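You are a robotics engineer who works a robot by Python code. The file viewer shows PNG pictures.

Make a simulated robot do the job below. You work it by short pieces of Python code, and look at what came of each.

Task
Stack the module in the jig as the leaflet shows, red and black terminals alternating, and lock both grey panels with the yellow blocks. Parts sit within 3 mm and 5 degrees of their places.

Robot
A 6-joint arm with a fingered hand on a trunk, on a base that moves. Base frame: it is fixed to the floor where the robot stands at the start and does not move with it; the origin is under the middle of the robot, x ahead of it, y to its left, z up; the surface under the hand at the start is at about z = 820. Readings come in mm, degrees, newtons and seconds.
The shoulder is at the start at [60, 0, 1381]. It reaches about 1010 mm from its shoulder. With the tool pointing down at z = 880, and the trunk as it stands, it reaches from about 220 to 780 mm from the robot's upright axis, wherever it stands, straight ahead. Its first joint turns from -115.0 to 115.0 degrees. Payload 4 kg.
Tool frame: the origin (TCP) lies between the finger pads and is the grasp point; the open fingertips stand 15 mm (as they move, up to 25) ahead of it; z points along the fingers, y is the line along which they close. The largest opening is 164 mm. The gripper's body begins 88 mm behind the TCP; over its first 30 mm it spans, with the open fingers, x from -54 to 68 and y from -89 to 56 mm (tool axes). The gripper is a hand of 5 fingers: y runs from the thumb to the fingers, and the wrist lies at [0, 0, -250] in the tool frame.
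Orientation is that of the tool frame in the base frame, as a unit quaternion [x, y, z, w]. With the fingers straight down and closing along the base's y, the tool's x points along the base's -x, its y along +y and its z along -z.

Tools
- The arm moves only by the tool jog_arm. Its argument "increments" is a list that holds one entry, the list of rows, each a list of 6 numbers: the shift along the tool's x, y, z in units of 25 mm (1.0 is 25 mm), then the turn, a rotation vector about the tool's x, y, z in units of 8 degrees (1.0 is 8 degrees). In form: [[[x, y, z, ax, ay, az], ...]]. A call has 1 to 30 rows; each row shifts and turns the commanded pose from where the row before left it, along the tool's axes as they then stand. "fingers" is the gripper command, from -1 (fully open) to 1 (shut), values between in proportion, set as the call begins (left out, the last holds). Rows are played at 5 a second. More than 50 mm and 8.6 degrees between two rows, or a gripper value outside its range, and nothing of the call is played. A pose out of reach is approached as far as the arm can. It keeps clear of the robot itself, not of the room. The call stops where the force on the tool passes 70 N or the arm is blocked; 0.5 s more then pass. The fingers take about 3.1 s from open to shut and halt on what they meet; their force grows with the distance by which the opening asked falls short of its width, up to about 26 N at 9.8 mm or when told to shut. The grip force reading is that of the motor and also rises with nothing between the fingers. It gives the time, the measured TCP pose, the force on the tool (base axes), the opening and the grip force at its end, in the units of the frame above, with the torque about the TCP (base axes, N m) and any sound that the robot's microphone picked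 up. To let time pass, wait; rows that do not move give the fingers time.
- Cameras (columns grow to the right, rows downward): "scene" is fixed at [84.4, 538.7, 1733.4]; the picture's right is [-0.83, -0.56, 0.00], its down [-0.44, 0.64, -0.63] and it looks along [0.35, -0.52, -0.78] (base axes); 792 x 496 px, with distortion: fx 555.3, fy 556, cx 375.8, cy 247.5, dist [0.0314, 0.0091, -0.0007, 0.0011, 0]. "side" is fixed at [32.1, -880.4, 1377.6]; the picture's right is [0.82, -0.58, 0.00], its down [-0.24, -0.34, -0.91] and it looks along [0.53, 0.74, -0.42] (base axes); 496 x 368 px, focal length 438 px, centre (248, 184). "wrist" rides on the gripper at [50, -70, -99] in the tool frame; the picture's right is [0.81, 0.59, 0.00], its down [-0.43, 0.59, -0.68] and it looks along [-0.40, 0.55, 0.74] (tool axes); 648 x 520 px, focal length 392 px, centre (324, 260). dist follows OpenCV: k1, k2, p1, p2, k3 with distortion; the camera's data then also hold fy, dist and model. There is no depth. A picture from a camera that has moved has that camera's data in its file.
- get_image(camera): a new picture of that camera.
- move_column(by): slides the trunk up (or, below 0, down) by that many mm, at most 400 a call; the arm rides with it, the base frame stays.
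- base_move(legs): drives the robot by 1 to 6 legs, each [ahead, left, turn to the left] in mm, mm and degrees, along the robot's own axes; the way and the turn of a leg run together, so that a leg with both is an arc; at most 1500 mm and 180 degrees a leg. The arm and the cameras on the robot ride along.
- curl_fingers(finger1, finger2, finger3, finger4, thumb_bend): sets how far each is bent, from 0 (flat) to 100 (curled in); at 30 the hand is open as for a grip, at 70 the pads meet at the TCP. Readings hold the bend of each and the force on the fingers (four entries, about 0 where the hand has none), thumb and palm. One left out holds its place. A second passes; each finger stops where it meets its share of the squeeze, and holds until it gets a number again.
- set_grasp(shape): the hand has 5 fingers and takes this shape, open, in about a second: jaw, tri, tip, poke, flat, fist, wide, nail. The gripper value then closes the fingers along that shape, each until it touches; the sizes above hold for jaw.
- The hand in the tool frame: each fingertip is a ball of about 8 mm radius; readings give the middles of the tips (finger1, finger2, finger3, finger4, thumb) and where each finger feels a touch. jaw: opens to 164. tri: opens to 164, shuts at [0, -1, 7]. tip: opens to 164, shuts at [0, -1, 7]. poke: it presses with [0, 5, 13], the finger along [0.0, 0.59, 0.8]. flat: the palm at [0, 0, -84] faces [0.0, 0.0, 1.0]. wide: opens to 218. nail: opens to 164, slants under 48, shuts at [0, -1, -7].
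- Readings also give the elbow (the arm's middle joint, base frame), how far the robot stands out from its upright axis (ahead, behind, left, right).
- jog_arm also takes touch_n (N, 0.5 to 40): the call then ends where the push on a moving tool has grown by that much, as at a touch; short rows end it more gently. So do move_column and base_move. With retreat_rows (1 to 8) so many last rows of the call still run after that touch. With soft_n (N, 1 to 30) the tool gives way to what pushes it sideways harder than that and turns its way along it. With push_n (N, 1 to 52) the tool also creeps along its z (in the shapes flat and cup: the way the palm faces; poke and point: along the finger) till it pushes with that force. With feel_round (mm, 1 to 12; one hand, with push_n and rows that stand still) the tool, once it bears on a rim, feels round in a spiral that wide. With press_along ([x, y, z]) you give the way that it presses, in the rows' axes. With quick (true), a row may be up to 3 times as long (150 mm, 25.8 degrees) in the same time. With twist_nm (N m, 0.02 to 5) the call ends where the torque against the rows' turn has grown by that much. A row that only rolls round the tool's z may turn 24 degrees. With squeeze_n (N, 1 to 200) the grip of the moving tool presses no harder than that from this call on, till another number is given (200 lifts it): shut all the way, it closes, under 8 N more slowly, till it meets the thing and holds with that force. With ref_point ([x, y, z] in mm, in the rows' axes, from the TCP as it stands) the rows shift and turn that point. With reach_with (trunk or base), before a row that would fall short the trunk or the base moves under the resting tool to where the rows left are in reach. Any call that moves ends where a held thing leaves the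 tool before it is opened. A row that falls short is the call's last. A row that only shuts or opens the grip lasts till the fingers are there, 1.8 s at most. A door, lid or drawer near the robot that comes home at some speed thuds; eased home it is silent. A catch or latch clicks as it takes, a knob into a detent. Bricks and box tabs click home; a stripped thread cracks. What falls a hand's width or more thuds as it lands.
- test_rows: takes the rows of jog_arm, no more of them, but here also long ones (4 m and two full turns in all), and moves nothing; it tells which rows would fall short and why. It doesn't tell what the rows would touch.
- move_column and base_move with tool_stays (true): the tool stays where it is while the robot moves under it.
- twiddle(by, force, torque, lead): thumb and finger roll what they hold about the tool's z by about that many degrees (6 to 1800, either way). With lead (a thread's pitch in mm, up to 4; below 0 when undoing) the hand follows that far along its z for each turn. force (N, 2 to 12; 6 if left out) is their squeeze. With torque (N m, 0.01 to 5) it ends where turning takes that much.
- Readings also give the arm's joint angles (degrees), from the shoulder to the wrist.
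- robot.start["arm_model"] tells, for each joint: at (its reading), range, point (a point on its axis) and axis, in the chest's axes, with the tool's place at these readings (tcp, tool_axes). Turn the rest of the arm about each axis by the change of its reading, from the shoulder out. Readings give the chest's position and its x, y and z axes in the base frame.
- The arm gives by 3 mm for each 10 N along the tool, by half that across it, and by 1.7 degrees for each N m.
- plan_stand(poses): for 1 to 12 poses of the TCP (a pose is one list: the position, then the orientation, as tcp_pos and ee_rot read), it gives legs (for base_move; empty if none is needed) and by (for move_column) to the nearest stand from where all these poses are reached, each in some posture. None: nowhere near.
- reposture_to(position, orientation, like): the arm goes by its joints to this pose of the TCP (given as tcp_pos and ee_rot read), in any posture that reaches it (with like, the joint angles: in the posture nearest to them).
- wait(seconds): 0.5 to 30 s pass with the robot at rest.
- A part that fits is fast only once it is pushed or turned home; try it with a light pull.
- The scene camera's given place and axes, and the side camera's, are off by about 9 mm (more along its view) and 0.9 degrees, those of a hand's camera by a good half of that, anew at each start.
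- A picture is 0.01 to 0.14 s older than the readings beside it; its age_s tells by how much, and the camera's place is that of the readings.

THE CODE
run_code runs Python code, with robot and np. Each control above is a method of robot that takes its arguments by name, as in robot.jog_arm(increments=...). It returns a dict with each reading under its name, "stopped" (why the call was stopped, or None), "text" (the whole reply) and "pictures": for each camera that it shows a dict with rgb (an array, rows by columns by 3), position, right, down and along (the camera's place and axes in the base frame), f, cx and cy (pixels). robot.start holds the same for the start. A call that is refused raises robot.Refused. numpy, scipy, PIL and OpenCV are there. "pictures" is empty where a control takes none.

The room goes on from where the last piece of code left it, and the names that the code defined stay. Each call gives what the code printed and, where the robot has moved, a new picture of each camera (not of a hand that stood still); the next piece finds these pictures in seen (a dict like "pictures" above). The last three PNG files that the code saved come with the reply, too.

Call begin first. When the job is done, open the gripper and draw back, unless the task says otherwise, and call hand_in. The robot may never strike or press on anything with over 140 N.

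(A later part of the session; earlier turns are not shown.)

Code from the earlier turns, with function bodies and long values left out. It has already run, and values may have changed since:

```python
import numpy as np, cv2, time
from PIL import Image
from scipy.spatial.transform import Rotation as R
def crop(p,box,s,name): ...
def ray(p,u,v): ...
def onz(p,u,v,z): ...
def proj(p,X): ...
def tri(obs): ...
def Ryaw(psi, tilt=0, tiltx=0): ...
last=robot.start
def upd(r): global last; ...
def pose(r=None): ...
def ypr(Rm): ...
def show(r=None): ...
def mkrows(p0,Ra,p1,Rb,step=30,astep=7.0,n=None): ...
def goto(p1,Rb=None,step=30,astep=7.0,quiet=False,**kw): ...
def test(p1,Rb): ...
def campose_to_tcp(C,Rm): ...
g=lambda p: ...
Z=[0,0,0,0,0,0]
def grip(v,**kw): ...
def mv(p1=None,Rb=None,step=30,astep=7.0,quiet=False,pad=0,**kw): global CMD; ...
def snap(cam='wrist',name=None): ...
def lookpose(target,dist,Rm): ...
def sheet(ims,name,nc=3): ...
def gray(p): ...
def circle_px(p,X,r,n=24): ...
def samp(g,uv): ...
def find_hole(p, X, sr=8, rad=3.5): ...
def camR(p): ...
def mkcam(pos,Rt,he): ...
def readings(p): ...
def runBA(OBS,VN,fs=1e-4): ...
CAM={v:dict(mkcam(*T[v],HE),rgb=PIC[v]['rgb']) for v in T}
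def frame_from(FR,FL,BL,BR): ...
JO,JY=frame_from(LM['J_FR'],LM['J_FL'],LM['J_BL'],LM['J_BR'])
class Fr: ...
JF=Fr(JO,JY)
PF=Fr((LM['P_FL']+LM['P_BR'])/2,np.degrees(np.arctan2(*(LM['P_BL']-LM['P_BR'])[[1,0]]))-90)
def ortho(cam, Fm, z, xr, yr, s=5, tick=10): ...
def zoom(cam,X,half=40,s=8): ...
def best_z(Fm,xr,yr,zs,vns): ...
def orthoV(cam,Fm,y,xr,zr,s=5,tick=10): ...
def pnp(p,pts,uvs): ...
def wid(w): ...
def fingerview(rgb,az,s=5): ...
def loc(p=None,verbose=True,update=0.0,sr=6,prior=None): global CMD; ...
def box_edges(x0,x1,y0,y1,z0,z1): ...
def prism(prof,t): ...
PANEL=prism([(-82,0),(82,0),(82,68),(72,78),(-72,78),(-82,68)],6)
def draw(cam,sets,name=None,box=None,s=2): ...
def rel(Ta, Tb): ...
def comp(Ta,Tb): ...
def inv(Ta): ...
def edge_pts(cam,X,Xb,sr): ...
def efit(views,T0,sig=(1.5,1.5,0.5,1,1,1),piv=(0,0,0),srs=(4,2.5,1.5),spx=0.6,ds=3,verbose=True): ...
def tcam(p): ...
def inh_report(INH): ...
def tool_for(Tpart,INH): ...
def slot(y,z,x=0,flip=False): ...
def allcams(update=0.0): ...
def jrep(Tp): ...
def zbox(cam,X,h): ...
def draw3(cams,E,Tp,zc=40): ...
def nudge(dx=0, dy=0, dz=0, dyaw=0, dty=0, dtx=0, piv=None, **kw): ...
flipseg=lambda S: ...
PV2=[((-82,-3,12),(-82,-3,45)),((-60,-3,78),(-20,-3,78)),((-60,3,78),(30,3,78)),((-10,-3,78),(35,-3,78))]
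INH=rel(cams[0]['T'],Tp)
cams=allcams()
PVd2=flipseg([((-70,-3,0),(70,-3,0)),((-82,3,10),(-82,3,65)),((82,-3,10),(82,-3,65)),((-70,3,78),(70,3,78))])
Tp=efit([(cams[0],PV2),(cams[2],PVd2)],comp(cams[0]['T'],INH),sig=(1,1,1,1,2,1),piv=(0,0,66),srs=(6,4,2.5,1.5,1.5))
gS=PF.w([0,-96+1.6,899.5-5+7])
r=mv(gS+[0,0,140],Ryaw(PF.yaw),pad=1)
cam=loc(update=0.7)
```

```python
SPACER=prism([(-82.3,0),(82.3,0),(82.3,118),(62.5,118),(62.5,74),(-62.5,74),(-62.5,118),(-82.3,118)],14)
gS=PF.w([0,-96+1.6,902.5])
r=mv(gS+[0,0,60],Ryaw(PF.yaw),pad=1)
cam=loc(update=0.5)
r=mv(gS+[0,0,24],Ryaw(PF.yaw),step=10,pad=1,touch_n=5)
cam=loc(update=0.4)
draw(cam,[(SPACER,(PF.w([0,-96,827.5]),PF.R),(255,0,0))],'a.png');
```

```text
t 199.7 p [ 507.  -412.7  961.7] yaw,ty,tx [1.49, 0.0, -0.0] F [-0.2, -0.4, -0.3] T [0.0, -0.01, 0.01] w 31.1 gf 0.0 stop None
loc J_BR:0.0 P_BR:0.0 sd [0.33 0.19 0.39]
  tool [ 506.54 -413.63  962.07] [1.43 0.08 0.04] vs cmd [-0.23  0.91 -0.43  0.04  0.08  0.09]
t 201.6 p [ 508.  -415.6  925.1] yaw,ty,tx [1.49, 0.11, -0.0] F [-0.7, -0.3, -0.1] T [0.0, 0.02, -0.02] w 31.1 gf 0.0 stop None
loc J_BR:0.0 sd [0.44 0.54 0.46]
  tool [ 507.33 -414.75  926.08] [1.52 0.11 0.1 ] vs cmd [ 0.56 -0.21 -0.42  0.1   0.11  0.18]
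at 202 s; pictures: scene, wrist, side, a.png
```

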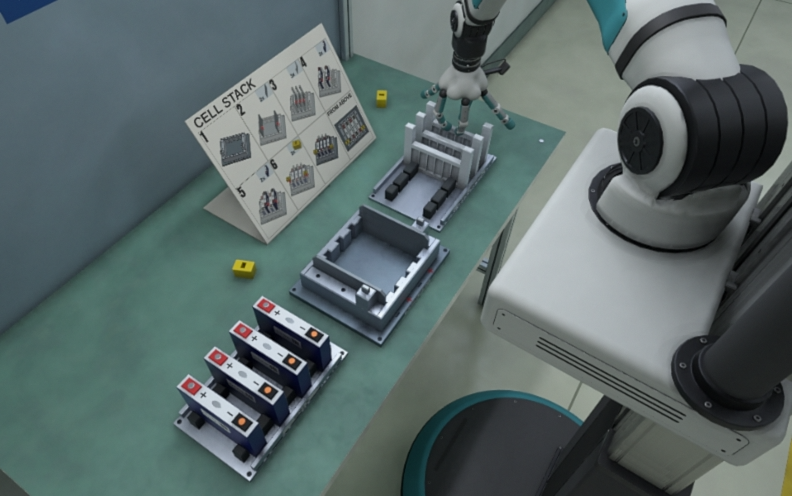

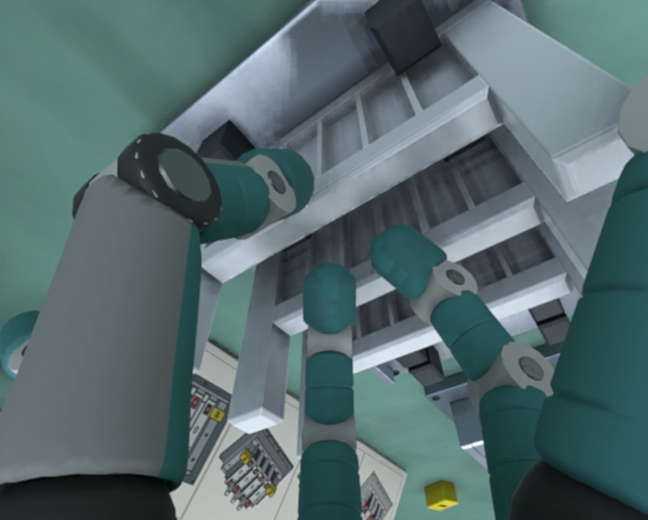

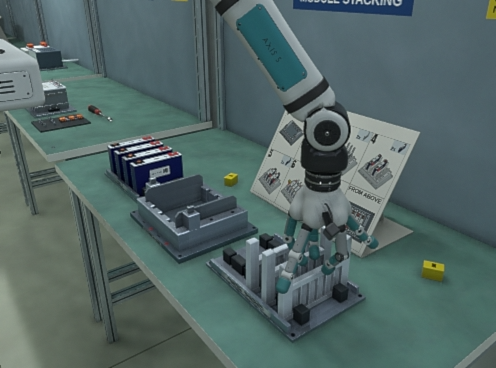

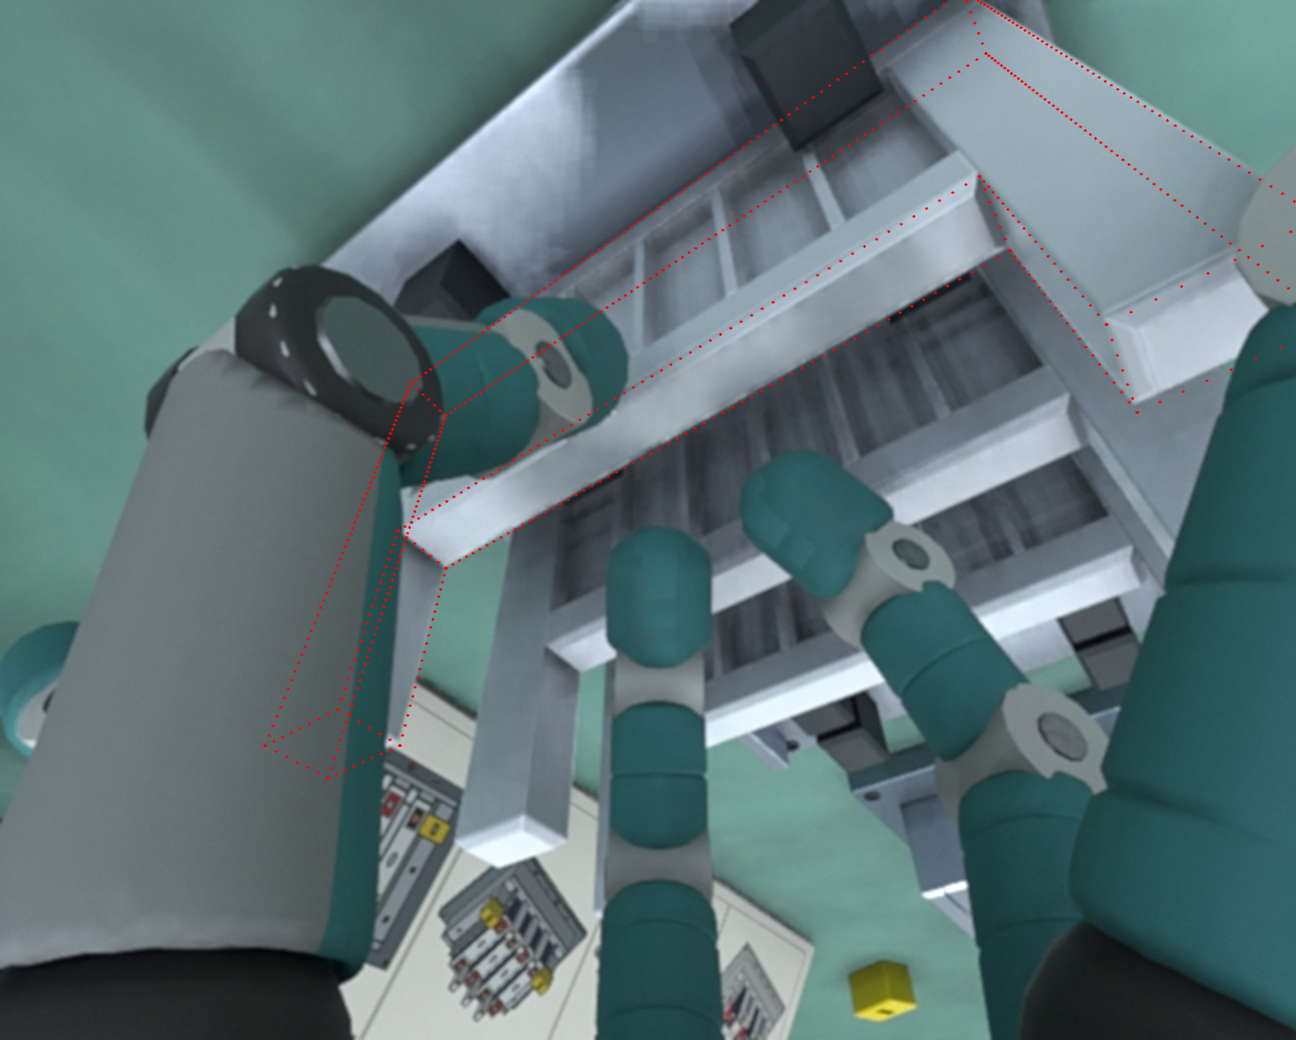

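```python
r=mv(gS,step=8,pad=1,touch_n=5)
r=grip(1.0,squeeze_n=20); r=upd(robot.jog_arm(increments=[[Z]*3])); print(r['width'],r['finger forces'],r['fingertips'])
cam1=loc()
INH0=rel(cam1['T'],(PF.w([0,-96,827.5]),PF.R)); inh_report(INH0)
r=mv(gS+[0,0,40],step=6,touch_n=8)
r=mv(gS+[0,0,140],step=20,pad=3); print(r['mean force'],r['width'],r['finger forces'])
p=snap('wrist')
draw(tcam(p),[(SPACER,INH0,(255,0,0))],'a.png');
```

```text
t 203.0 p [ 507.1 -415.4  902.1] yaw,ty,tx [1.49, 0.11, -0.0] F [-0.4, 0.3, -1.2] T [-0.01, 0.0, -0.04] w 31.1 gf 0.1 stop None
14.2 [0.0, 10.3, 10.3, 0.0, 18.5, 0.1] [[92.7, -28.4, 4.0], [7.1, 11.3, 5.6], [-7.4, 10.1, 5.4], [-90.0, -29.3, 5.0], [-0.5, -14.3, 5.6]]
loc J_BR:0.0 P_BR:0.0 sd [0.31 0.12 0.36]
  tool [ 506.58 -414.8   902.37] [1.46 0.15 0.08] vs cmd [-0.19 -0.25 -0.13  0.04  0.11  0.05]
in hand: bottom [-0.4  -1.46 74.86] top [-0.21 -1.36  4.87] rot(zyx) [-0.12 -0.15 -0.08]
t 207.6 p [ 506.6 -414.1  940.9] yaw,ty,tx [1.49, 0.23, -0.0] F [-0.2, 0.1, -0.7] T [0.03, 0.04, 0.0] w 13.7 gf 20.4 stop None
t 209.4 p [ 506.3 -414.4 1042.5] yaw,ty,tx [1.49, 0.23, 0.11] F [0.3, 0.0, -0.8] T [0.01, -0.01, -0.01] w 14.1 gf 19.9 stop None
[-0.29, -0.32, -0.6] 14.1 [0.0, 11.5, 11.4, 0.0, 22.1, 0.0]
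at 209 s; pictures: scene, wrist, side, a.png
```

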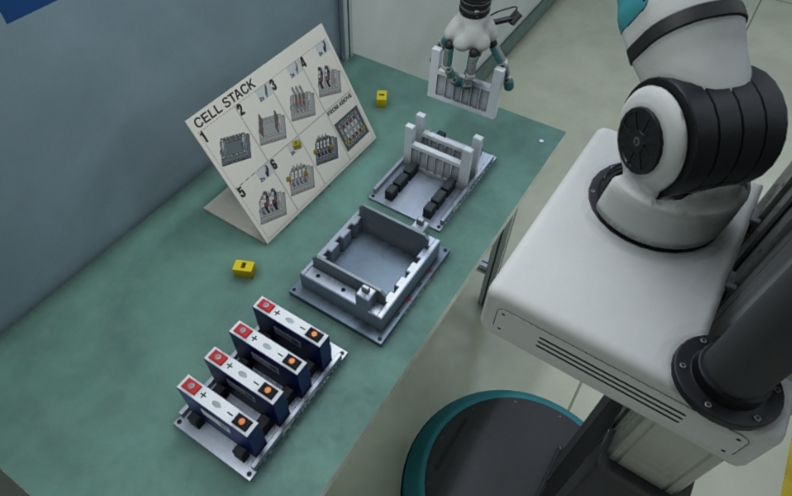

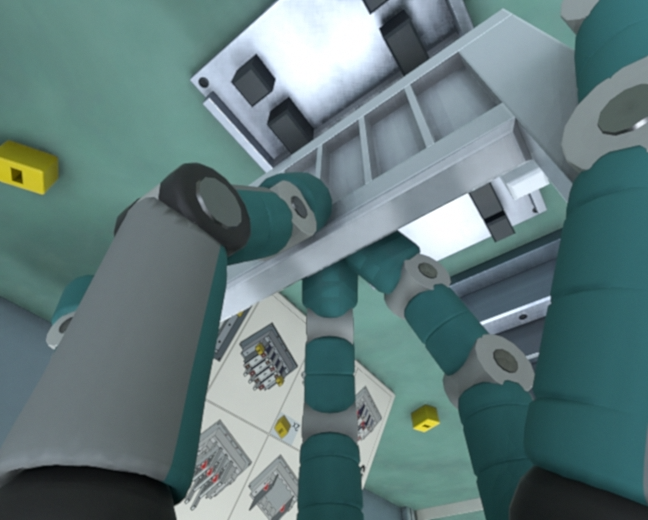

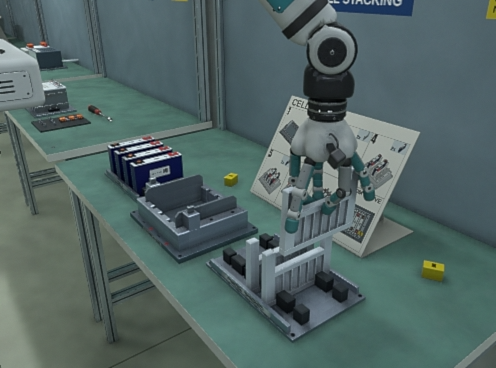

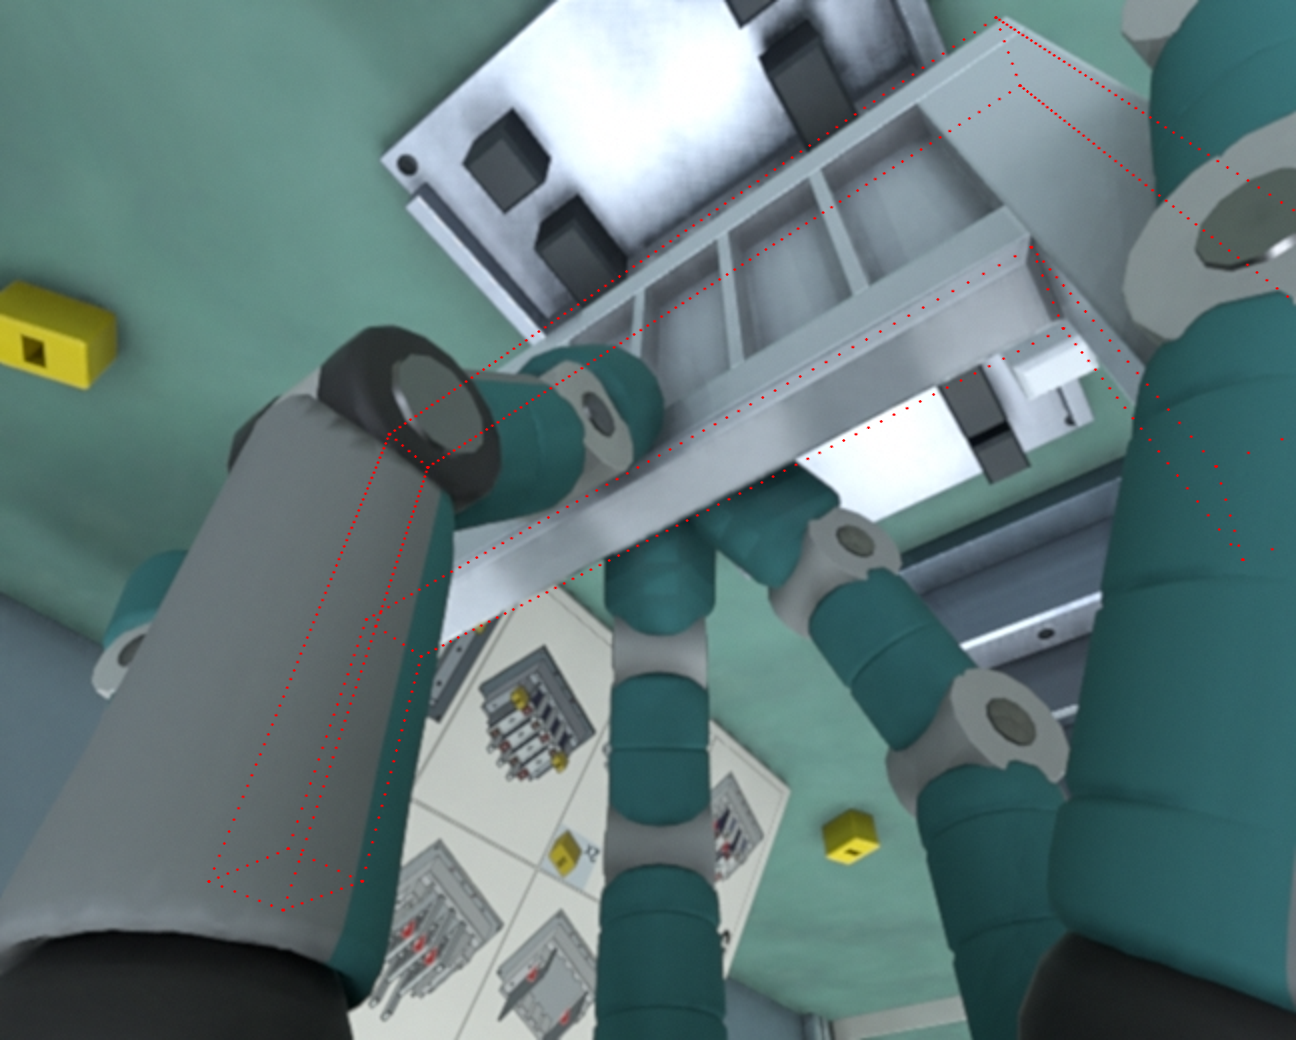

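```python
SV=[((-80,-7,0),(20,-7,0)),((-82.3,-7,3),(-82.3,-7,42)),((-60,7,74),(50,7,74)),((-60,-7,63),(-10,-7,63)),((-62.5,-7,10),(-62.5,-7,60))]
INH=efit([(tcam(p),SV)],INH0,sig=(1,1.5,0.3,1.5,0.4,1),piv=(0,0,68)); inh_report(INH)
SVd=[((-80,-7,0),(80,-7,0)),((82.3,-7,3),(82.3,-7,115)),((-82.3,7,3),(-82.3,7,60))]
SVs=[((-80,7,0),(80,7,0)),((82.3,7,3),(82.3,7,115)),((-82.3,-7,3),(-82.3,-7,60))]
tp=tool_for(slot(41.9,966),INH); r=mv(*tp,step=25,pad=2)
cam=loc(update=0.7)
tp=tool_for(slot(41.9,884),INH); r=mv(*tp,step=15,pad=3)
cams=allcams(0.3)
Tp=efit([(cams[0],SV),(cams[1],SVs),(cams[2],SVd)],comp(cams[0]['T'],INH),sig=(1,1,0.3,1,0.4,1),piv=(0,0,68),srs=(3,2,1.5)); jrep(Tp)
inh_report(rel(cams[0]['T'],Tp))
draw3(cams,SPACER,Tp,50)
```

```text
fit [-0.45 -0.89  0.05  2.2   0.81  0.9 ] sd [0.11 0.22 0.28 0.11 0.12 0.09]
    33/33:0.06 13/13:0.34 31/36:-0.06 1/16:1.49 11/16:-0.52
in hand: bottom [ 1.03  0.26 74.76] top [ 0.21 -2.32  4.81] rot(zyx) [0.78 0.67 2.11]
t 214.4 p [ 468.1   37.3 1040.2] yaw,ty,tx [0.44, -0.92, -1.83] F [-1.0, 0.4, -0.6] T [-0.01, 0.01, 0.02] w 14.0 gf 20.0 stop None
  tool [ 467.28   37.69 1040.36] [ 0.47 -0.86 -1.98] vs cmd [ 0.98 -0.3  -0.37  0.12 -0.17 -0.08]
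t 216.3 p [466.2  38.5 958.5] yaw,ty,tx [0.56, -0.93, -1.94] F [0.6, 0.8, -0.2] T [0.0, 0.01, 0.0] w 13.6 gf 19.7 stop None
  tool [466.29  37.85 958.53] [ 0.52 -0.83 -2.03] vs cmd [-0.01 -0.15 -0.2   0.08 -0.14 -0.03]
fit [ 0.5  -0.67  0.98 -0.37 -0.35 -0.69] sd [0.09 0.13 0.16 0.1  0.09 0.08]
    32/33:0.09 12/13:0.10 25/36:0.04 1/16:1.61 14/16:-0.34
    50/53:-0.25 32/37:-0.30 11/19:-0.41
    53/53:0.10 31/37:-0.25 16/19:0.30
JIG frame: bottom [  1.07  40.73 884.77] rot zyx [-0.72 -0.49 -0.3 ]
in hand: bottom [ 0.1  -0.88 73.84] top [-0.3  -3.01  3.87] rot(zyx) [0.09 0.32 1.74]
at 216 s; pictures: scene, wrist, side, a.png, b.png
```

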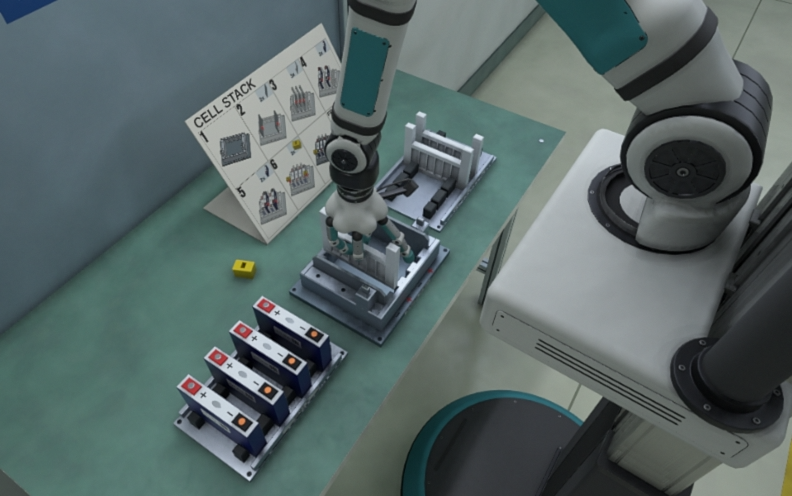

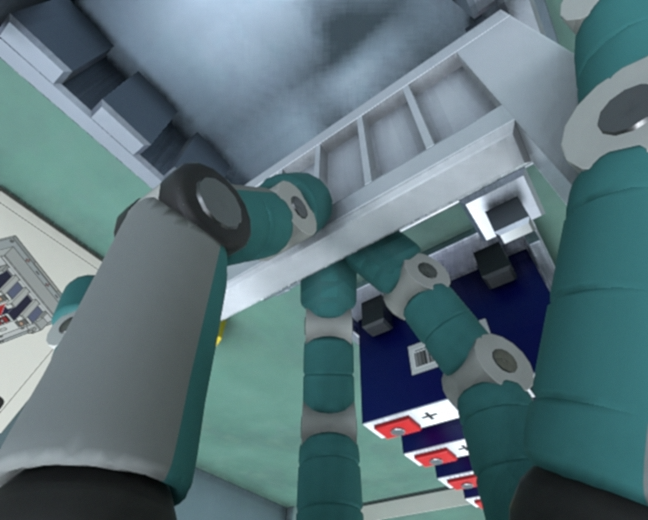

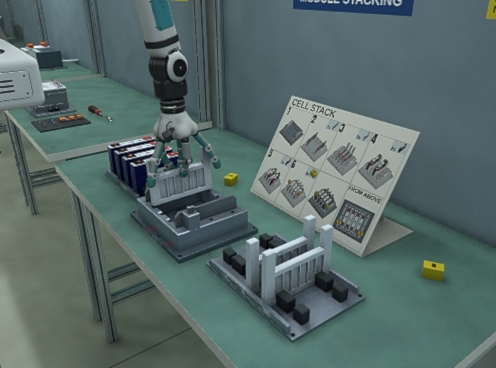

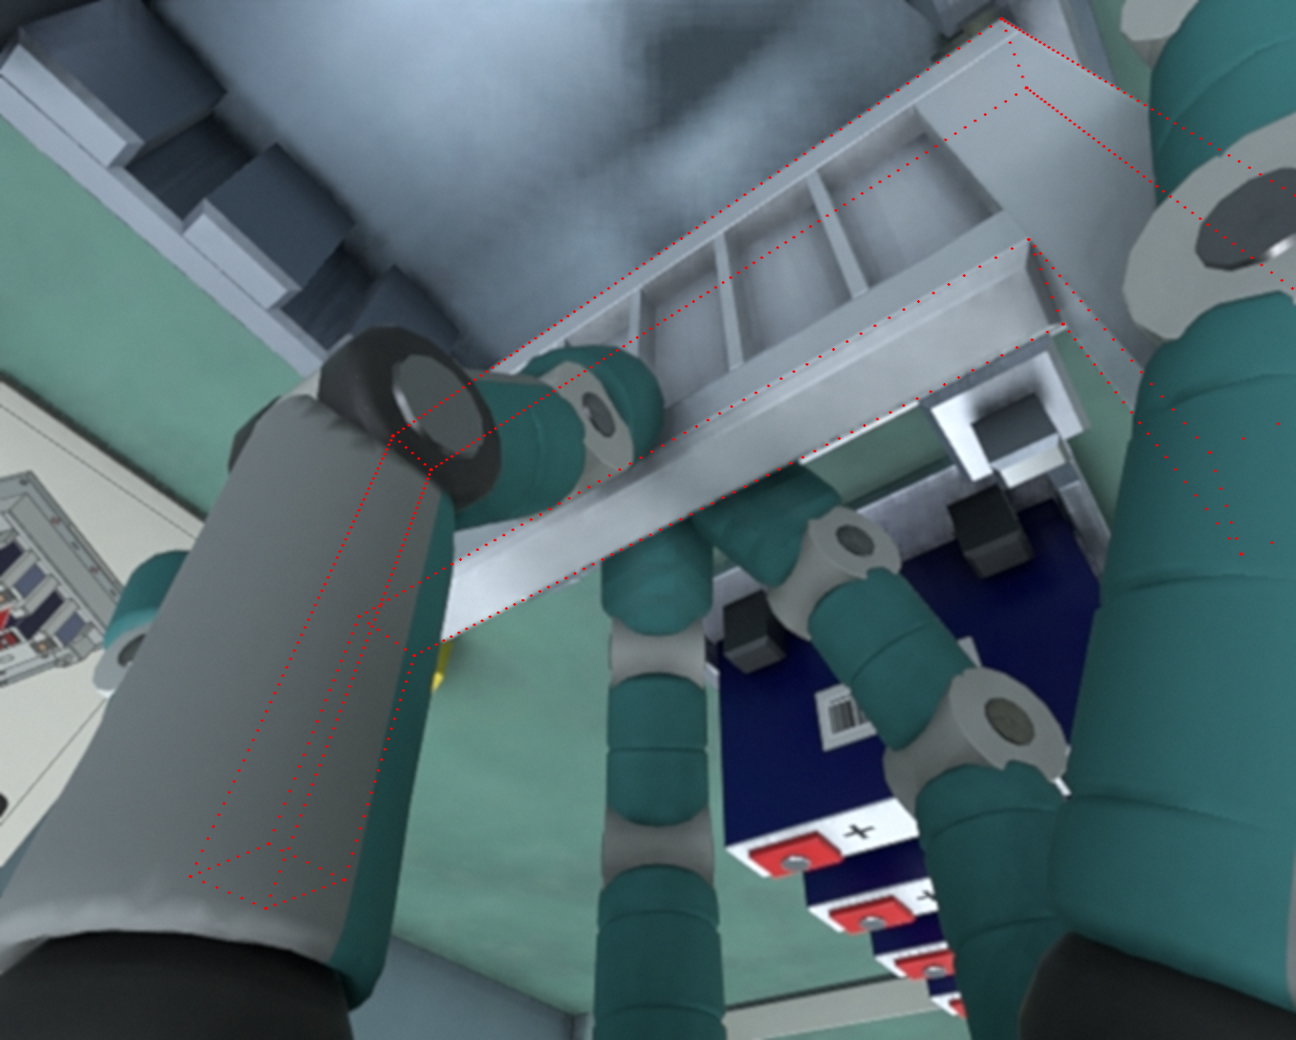

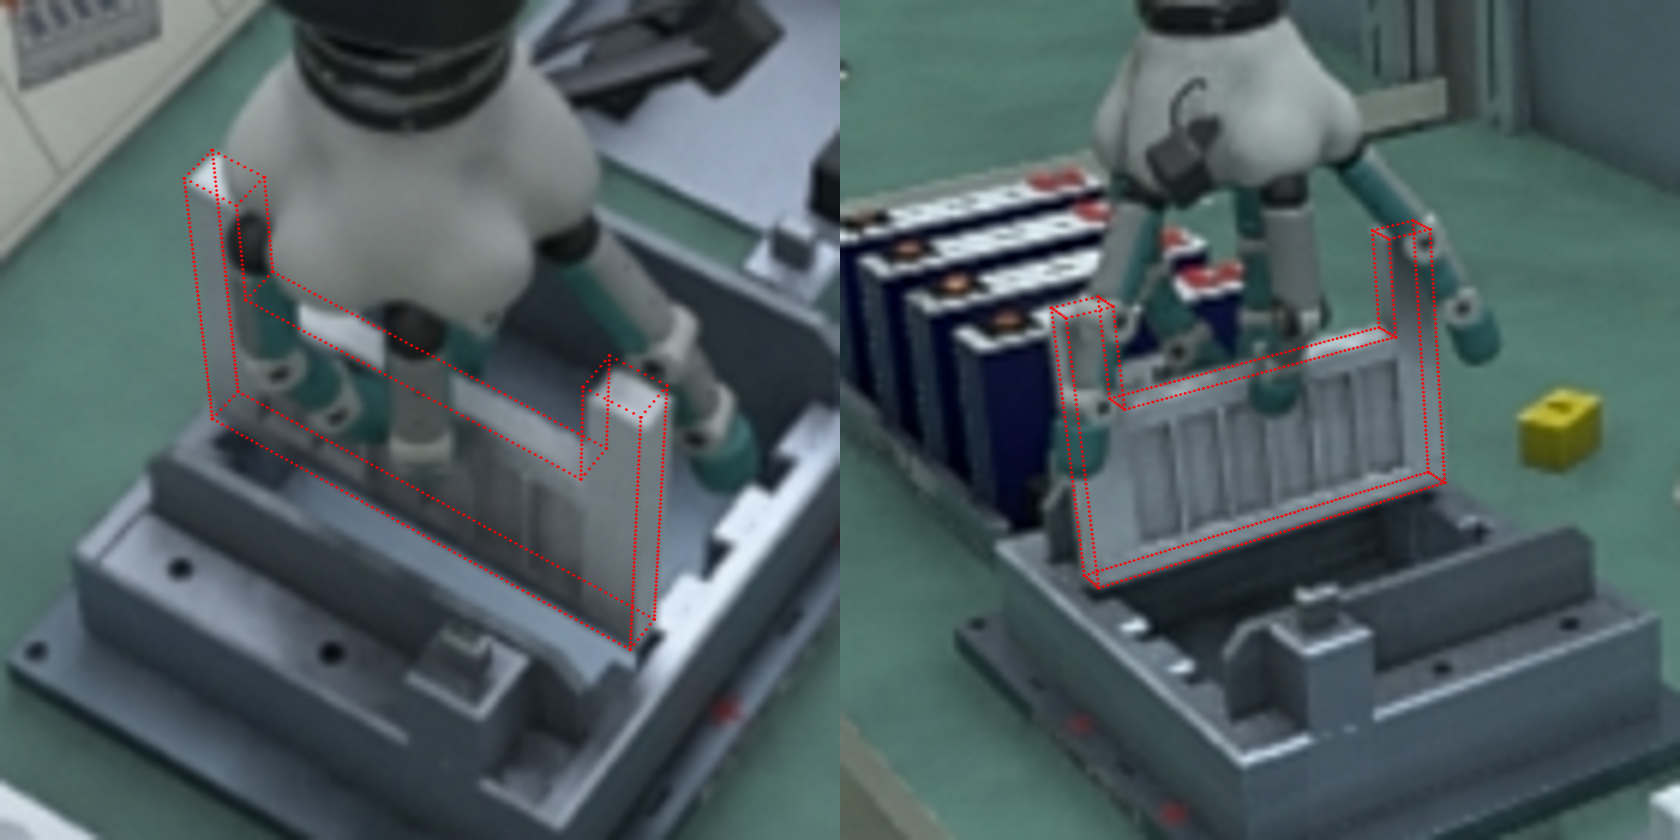

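```python
INH=rel(cams[0]['T'],Tp)
r=nudge(-0.9,1.0,-2,dyaw=0.6,dty=0.4,dtx=0.3,piv=Tp[0],pad=1)
def descend(h1=14,h2=27,h3=13,f=4):
    r=nudge(dz=-h1,step=2,pad=2,touch_n=f); print(r.get('mean force'))
    if not r['stopped']:
        r=nudge(dz=-h2,step=3,pad=2,touch_n=f+1); print(r.get('mean force'))
    if not r['stopped']:
        r=nudge(dz=-h3,step=1.5,pad=2,touch_n=f+1)
    return r
r=descend()
cams=allcams()
```

```text
t 216.9 p [464.9  38.3 956. ] yaw,ty,tx [0.91, -0.36, -2.29] F [-0.4, -0.2, -0.9] T [-0.02, 0.01, -0.01] w 13.6 gf 20.0 stop None
t 218.8 p [467.1  38.3 946.5] yaw,ty,tx [1.02, -0.48, -2.29] F [0.9, -0.3, 1.1] T [-0.01, 0.0, 0.02] w 14.0 gf 20.2 stop stopped in row 7: the force on the tool changed by as much as was asked; the commanded pose now lies on the row's line, as far along as the tool got
None
  tool [466.69  38.8  947.03] [ 1.05 -0.48 -2.29] vs cmd [-0.41  0.5   0.53  0.    0.    0.03]
at 219 s; pictures: scene, wrist, side
```

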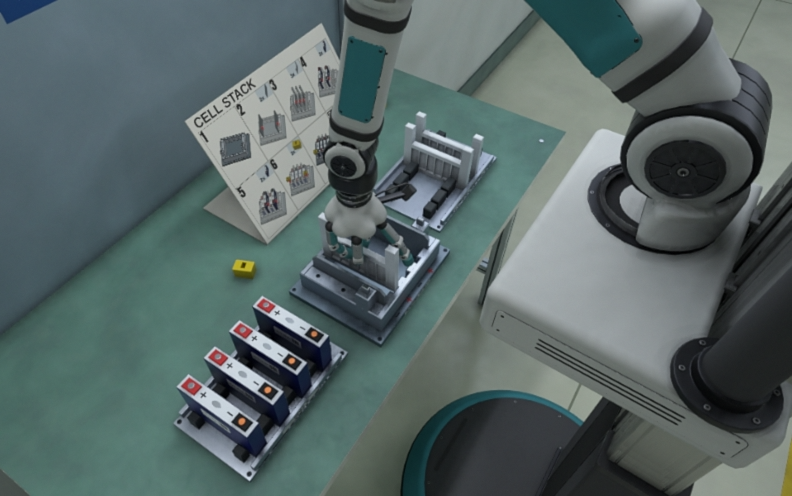

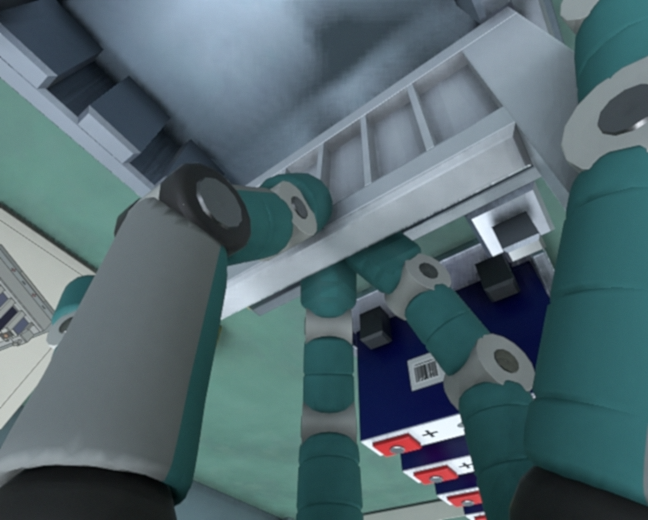

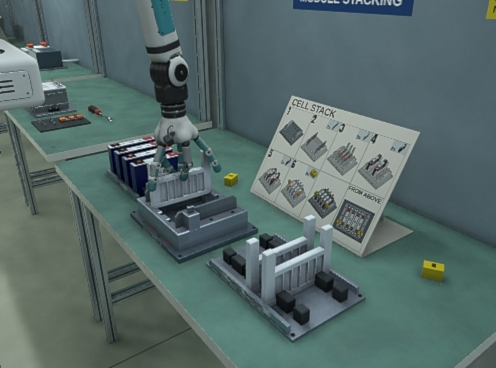

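```python
def corners(Tp,h=82.3):
    for e in(-h,h): print('   corner',JF.l(comp(Tp,(np.array([e,0,0.]),R.identity()))[0]))
SV=[((-80,-7,0),(20,-7,0)),((-82.3,-7,3),(-82.3,-7,42)),((-60,7,74),(50,7,74)),((-62.5,-7,10),(-62.5,-7,60))]
SVd2=[((-70,-7,0),(70,-7,0)),((82.3,-7,12),(82.3,-7,115)),((-82.3,7,8),(-82.3,7,60))]
SVs2=[((82.3,7,25),(82.3,7,115)),((-82.3,-7,10),(-82.3,-7,60)),((-82.3,7,10),(-82.3,7,115))]
Tp=efit([(cams[0],SV),(cams[1],SVs2),(cams[2],SVd2)],comp(cams[0]['T'],INH),sig=(1,1,1,1,2,1),piv=(0,0,68),srs=(6,4,3,2,1.5)); jrep(Tp); corners(Tp)
inh_report(rel(cams[0]['T'],Tp))
draw3(cams,SPACER,Tp,50)
JIGE=[]
for sx in(-1,1):
    for yc in(-62.85,-20.95,20.95,62.85):
        JIGE+=box_edges(sx*74.7,sx*83,yc-13.25,yc+13.25,833.6,877.5)
    JIGE+=box_edges(sx*83,sx*93.5,-110,110,833.6,877.5)
draw(cams[0],[(JIGE,(JF.o,JF.R),(255,255,0))],'c.png');
```

```text
fit [ 0.21 -0.44  0.92  0.58  1.66  0.56] sd [0.08 0.17 0.23 0.1  0.1  0.07]
    33/33:0.01 13/13:0.06 35/36:0.02 16/16:-0.10
    27/30:-0.14 12/16:-0.12 6/35:-0.72
    46/46:-0.00 29/34:-0.00 17/17:0.26
JIG frame: bottom [ -0.74  41.61 874.23] rot zyx [0.35 1.55 0.03]
   corner [-83.    41.1  876.47]
   corner [ 81.53  42.12 872.  ]
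in hand: bottom [ 1.86 -0.67 72.87] top [-0.57 -3.5   2.97] rot(zyx) [0.64 1.99 2.32]
at 219 s; pictures: a.png, b.png, c.png
```

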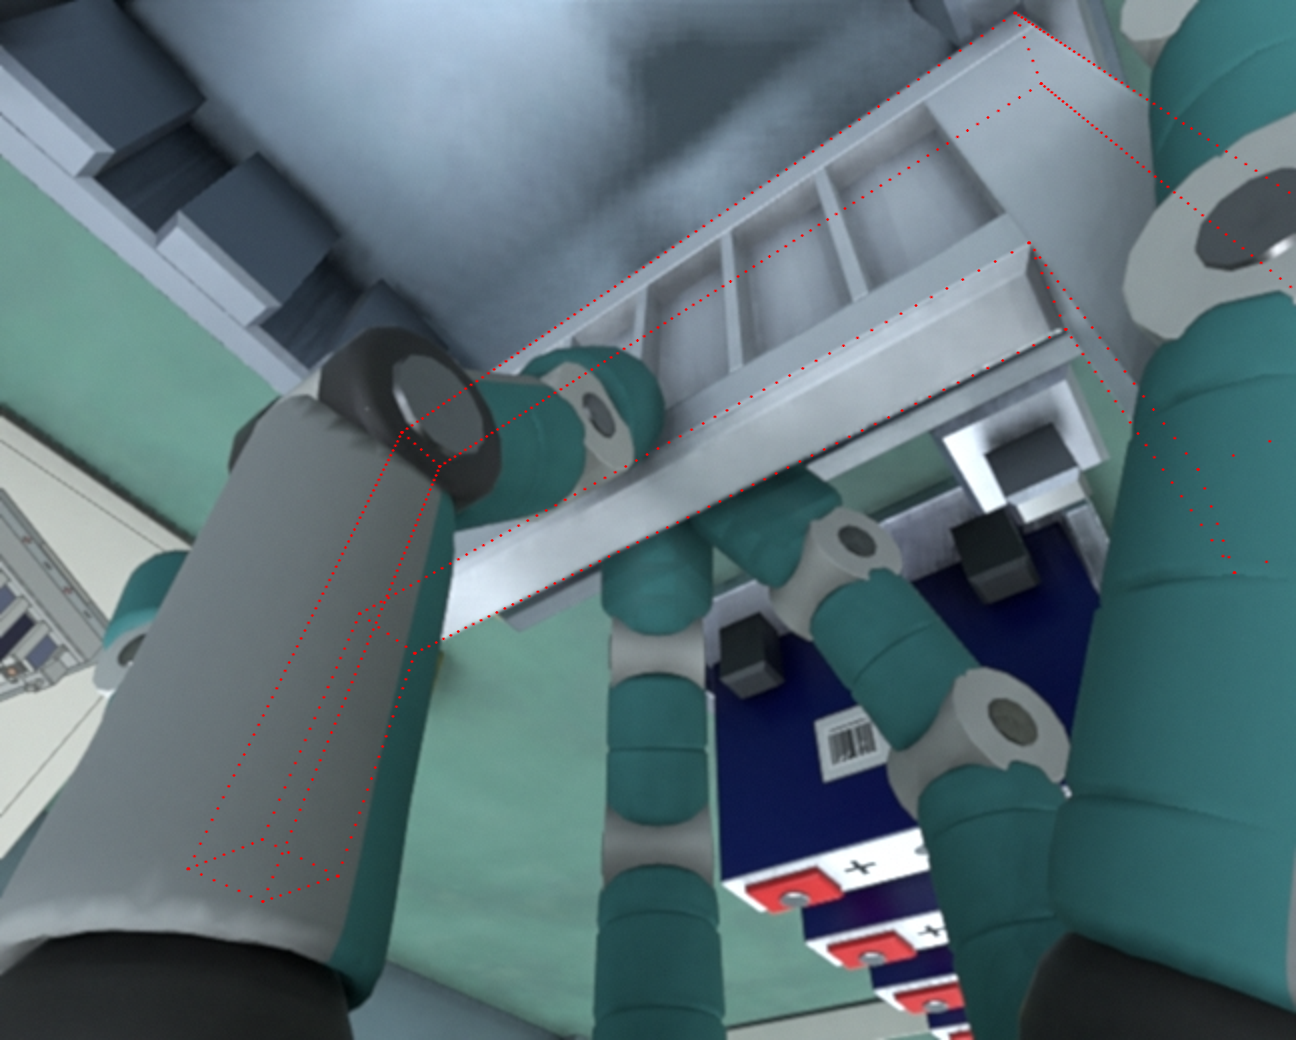

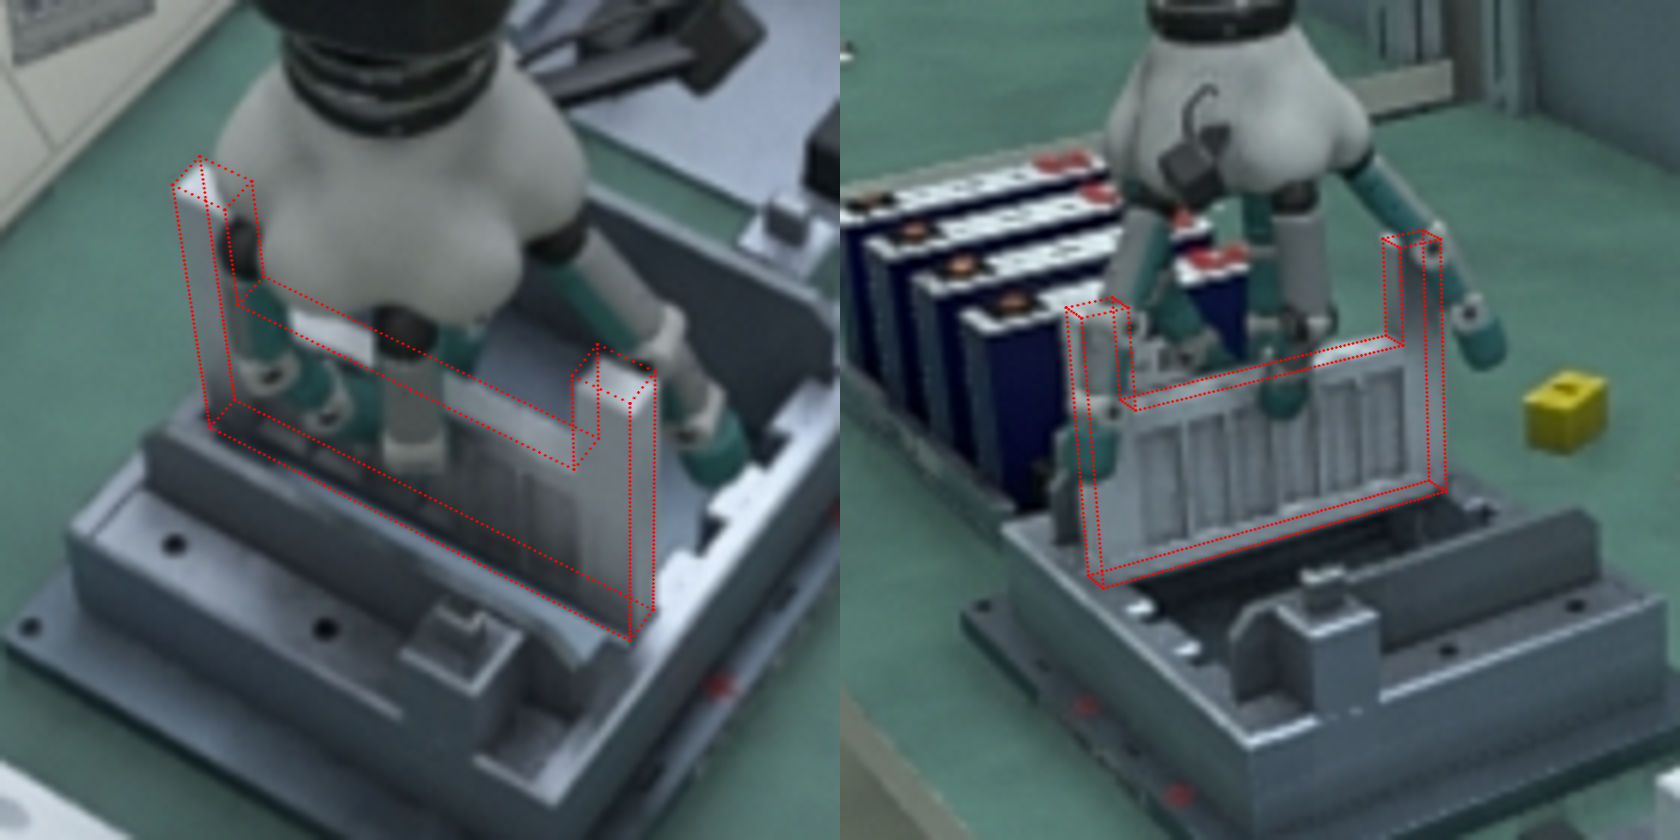

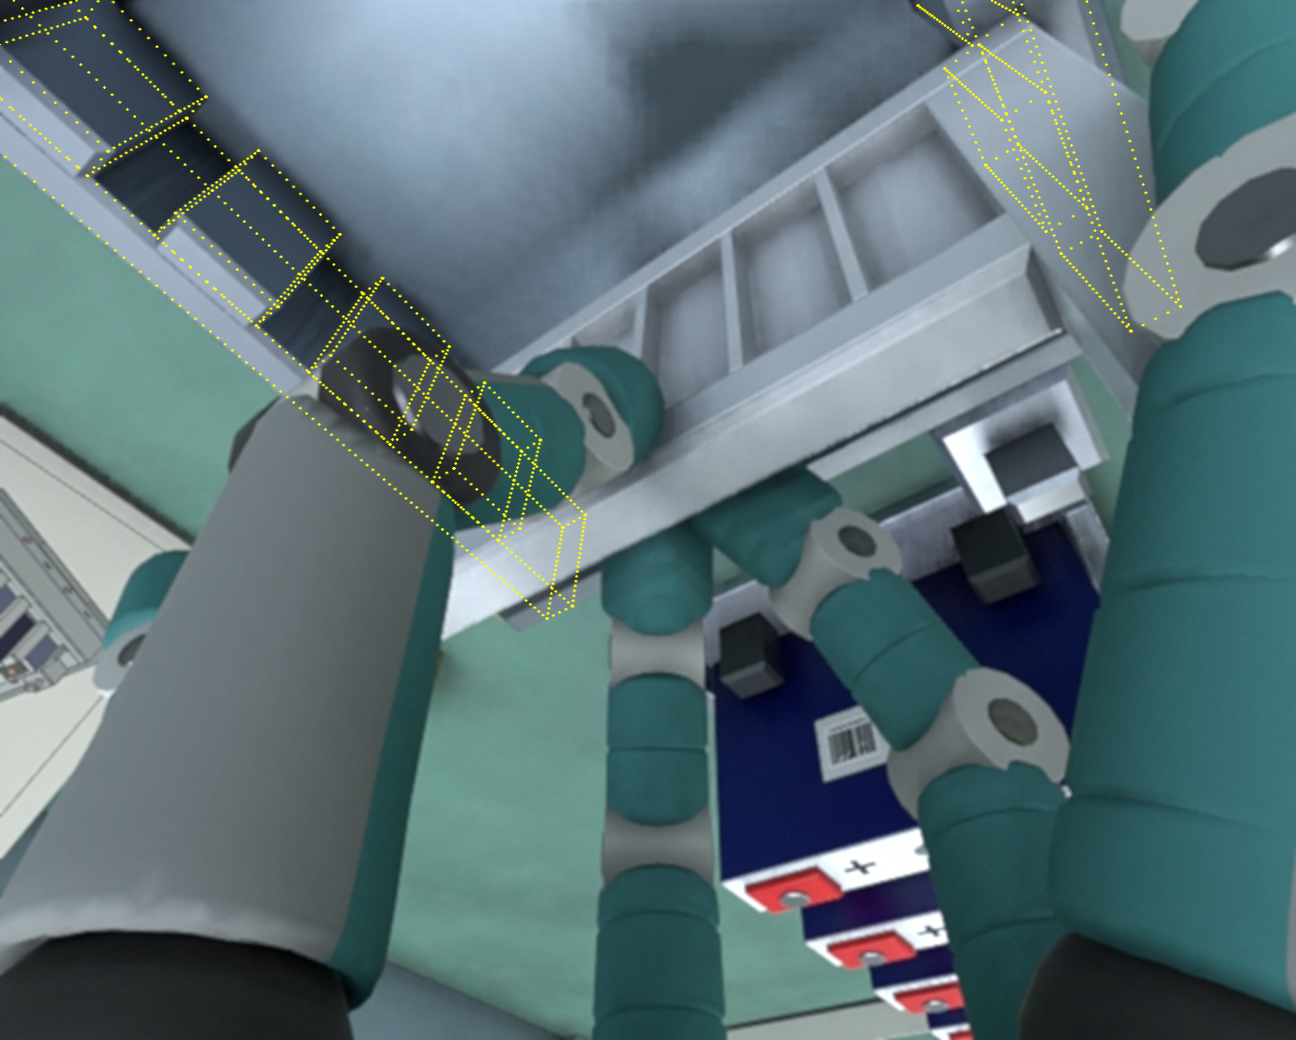

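```python
CMD=[cams[0]['T'][0].copy(),cams[0]['T'][1]]
INH=rel(cams[0]['T'],Tp)
r=nudge(0.9,0.4,1.0,dyaw=-0.3,pad=1)
r=nudge(0,0,-2.0,dty=-1.4,piv=Tp[0]+[0.9,0,1],astep=0.4,pad=2); print(r.get('mean force'))
cams=allcams()
Tp=efit([(cams[0],SV),(cams[1],SVs2),(cams[2],SVd2)],comp(cams[0]['T'],INH),sig=(1,1,1,1,2,1),piv=(0,0,68),srs=(6,4,3,2,1.5)); jrep(Tp); corners(Tp)
```

```text
t 219.3 p [467.2  38.4 946.5] yaw,ty,tx [1.02, -0.48, -2.29] F [-0.2, -0.2, 0.5] T [0.02, 0.05, 0.06] w 13.9 gf 19.5 stop None
t 220.6 p [466.9  38.7 946.2] yaw,ty,tx [1.0, -1.85, -2.05] F [3.8, 0.4, 2.4] T [-0.01, 0.0, 0.02] w 13.9 gf 20.0 stop None
[3.67, -0.44, 2.55]
  tool [466.73  38.7  946.61] [ 0.96 -1.84 -2.13] vs cmd [ 0.93 -0.48  0.57  0.11  0.03  0.26]
fit [ 0.26 -0.19  0.38 -0.26  1.47 -0.06] sd [0.08 0.18 0.24 0.1  0.1  0.07]
    33/33:-0.01 12/13:-0.22 36/36:0.00 14/16:-0.04
    27/30:0.06 13/16:-0.15 24/35:-0.29
    46/46:0.04 26/34:0.09 11/17:0.54
JIG frame: bottom [ -0.44  41.16 874.21] rot zyx [ 0.26  1.65 -0.11]
   corner [-82.7   40.79 876.58]
   corner [ 81.83  41.53 871.84]
at 221 s; pictures: scene, wrist, side
```

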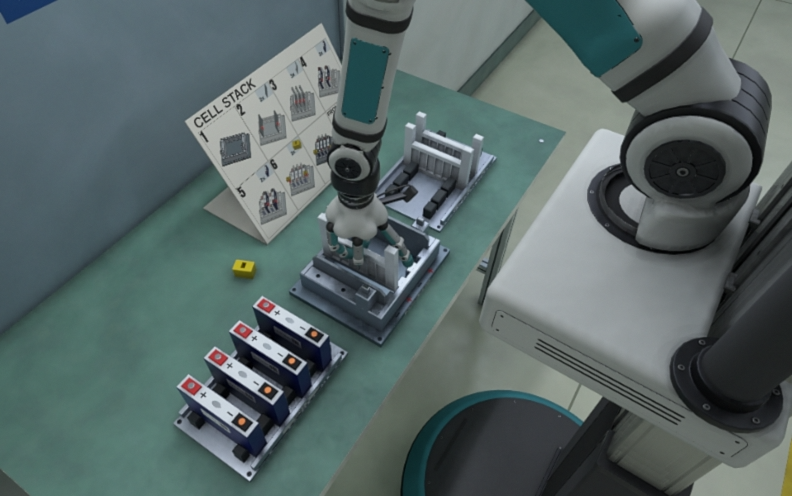

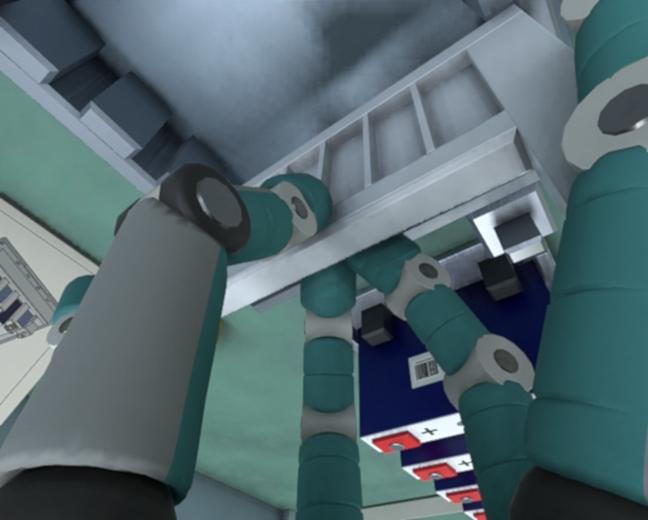

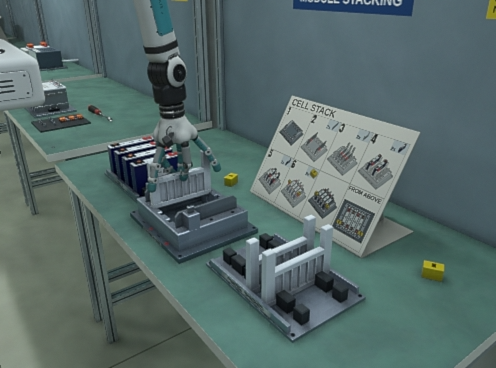

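```python
INH=rel(cams[0]['T'],Tp)
r=nudge(0.6,0,3.5,pad=3); print(r.get('mean force'))
cams=allcams()
Tp=efit([(cams[0],SV),(cams[1],SVs2),(cams[2],SVd2)],comp(cams[0]['T'],INH),sig=(1,1,1,1,2,1),piv=(0,0,68),srs=(6,4,3,2,1.5)); jrep(Tp); corners(Tp)
inh_report(rel(cams[0]['T'],Tp)); print(last['fingertips'],last['touch'])
```

```text
t 221.5 p [464.4  37.4 948.3] yaw,ty,tx [1.0, -1.62, -2.05] F [0.5, 0.5, -0.3] T [-0.03, 0.01, 0.05] w 14.1 gf 19.9 stop None
[0.49, 0.45, -0.27]
  tool [465.98  38.1  948.9 ] [ 0.94 -1.73 -2.15] vs cmd [-0.42 -1.09 -0.64  0.1   0.14  0.24]
fit [-0.25 -0.07 -0.17  0.   -1.47 -0.21] sd [0.08 0.19 0.25 0.11 0.09 0.07]
    33/33:-0.04 10/13:-0.20 31/36:-0.06 16/16:-0.07
    25/30:-0.00 11/16:-0.31 14/35:-0.57
    46/46:0.01 27/34:0.28 5/17:0.78
JIG frame: bottom [  0.15  40.5  876.3 ] rot zyx [ 0.03  0.29 -0.12]
   corner [-82.15  40.45 876.72]
   corner [ 82.45  40.54 875.88]
in hand: bottom [ 1.84 -1.25 72.67] top [-0.58 -3.76  2.76] rot(zyx) [0.39 1.98 2.06]
[[88.9, -28.8, 6.0], [7.7, 10.6, 6.7], [-8.1, 9.9, 5.4], [-89.6, -29.0, 4.9], [-0.5, -14.3, 5.6]] [None, [7.7, 5.1, 6.0], [-7.7, 4.6, 6.6], None, [-0.3, -8.9, 5.6]]
at 222 s; pictures: scene, wrist, side
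```

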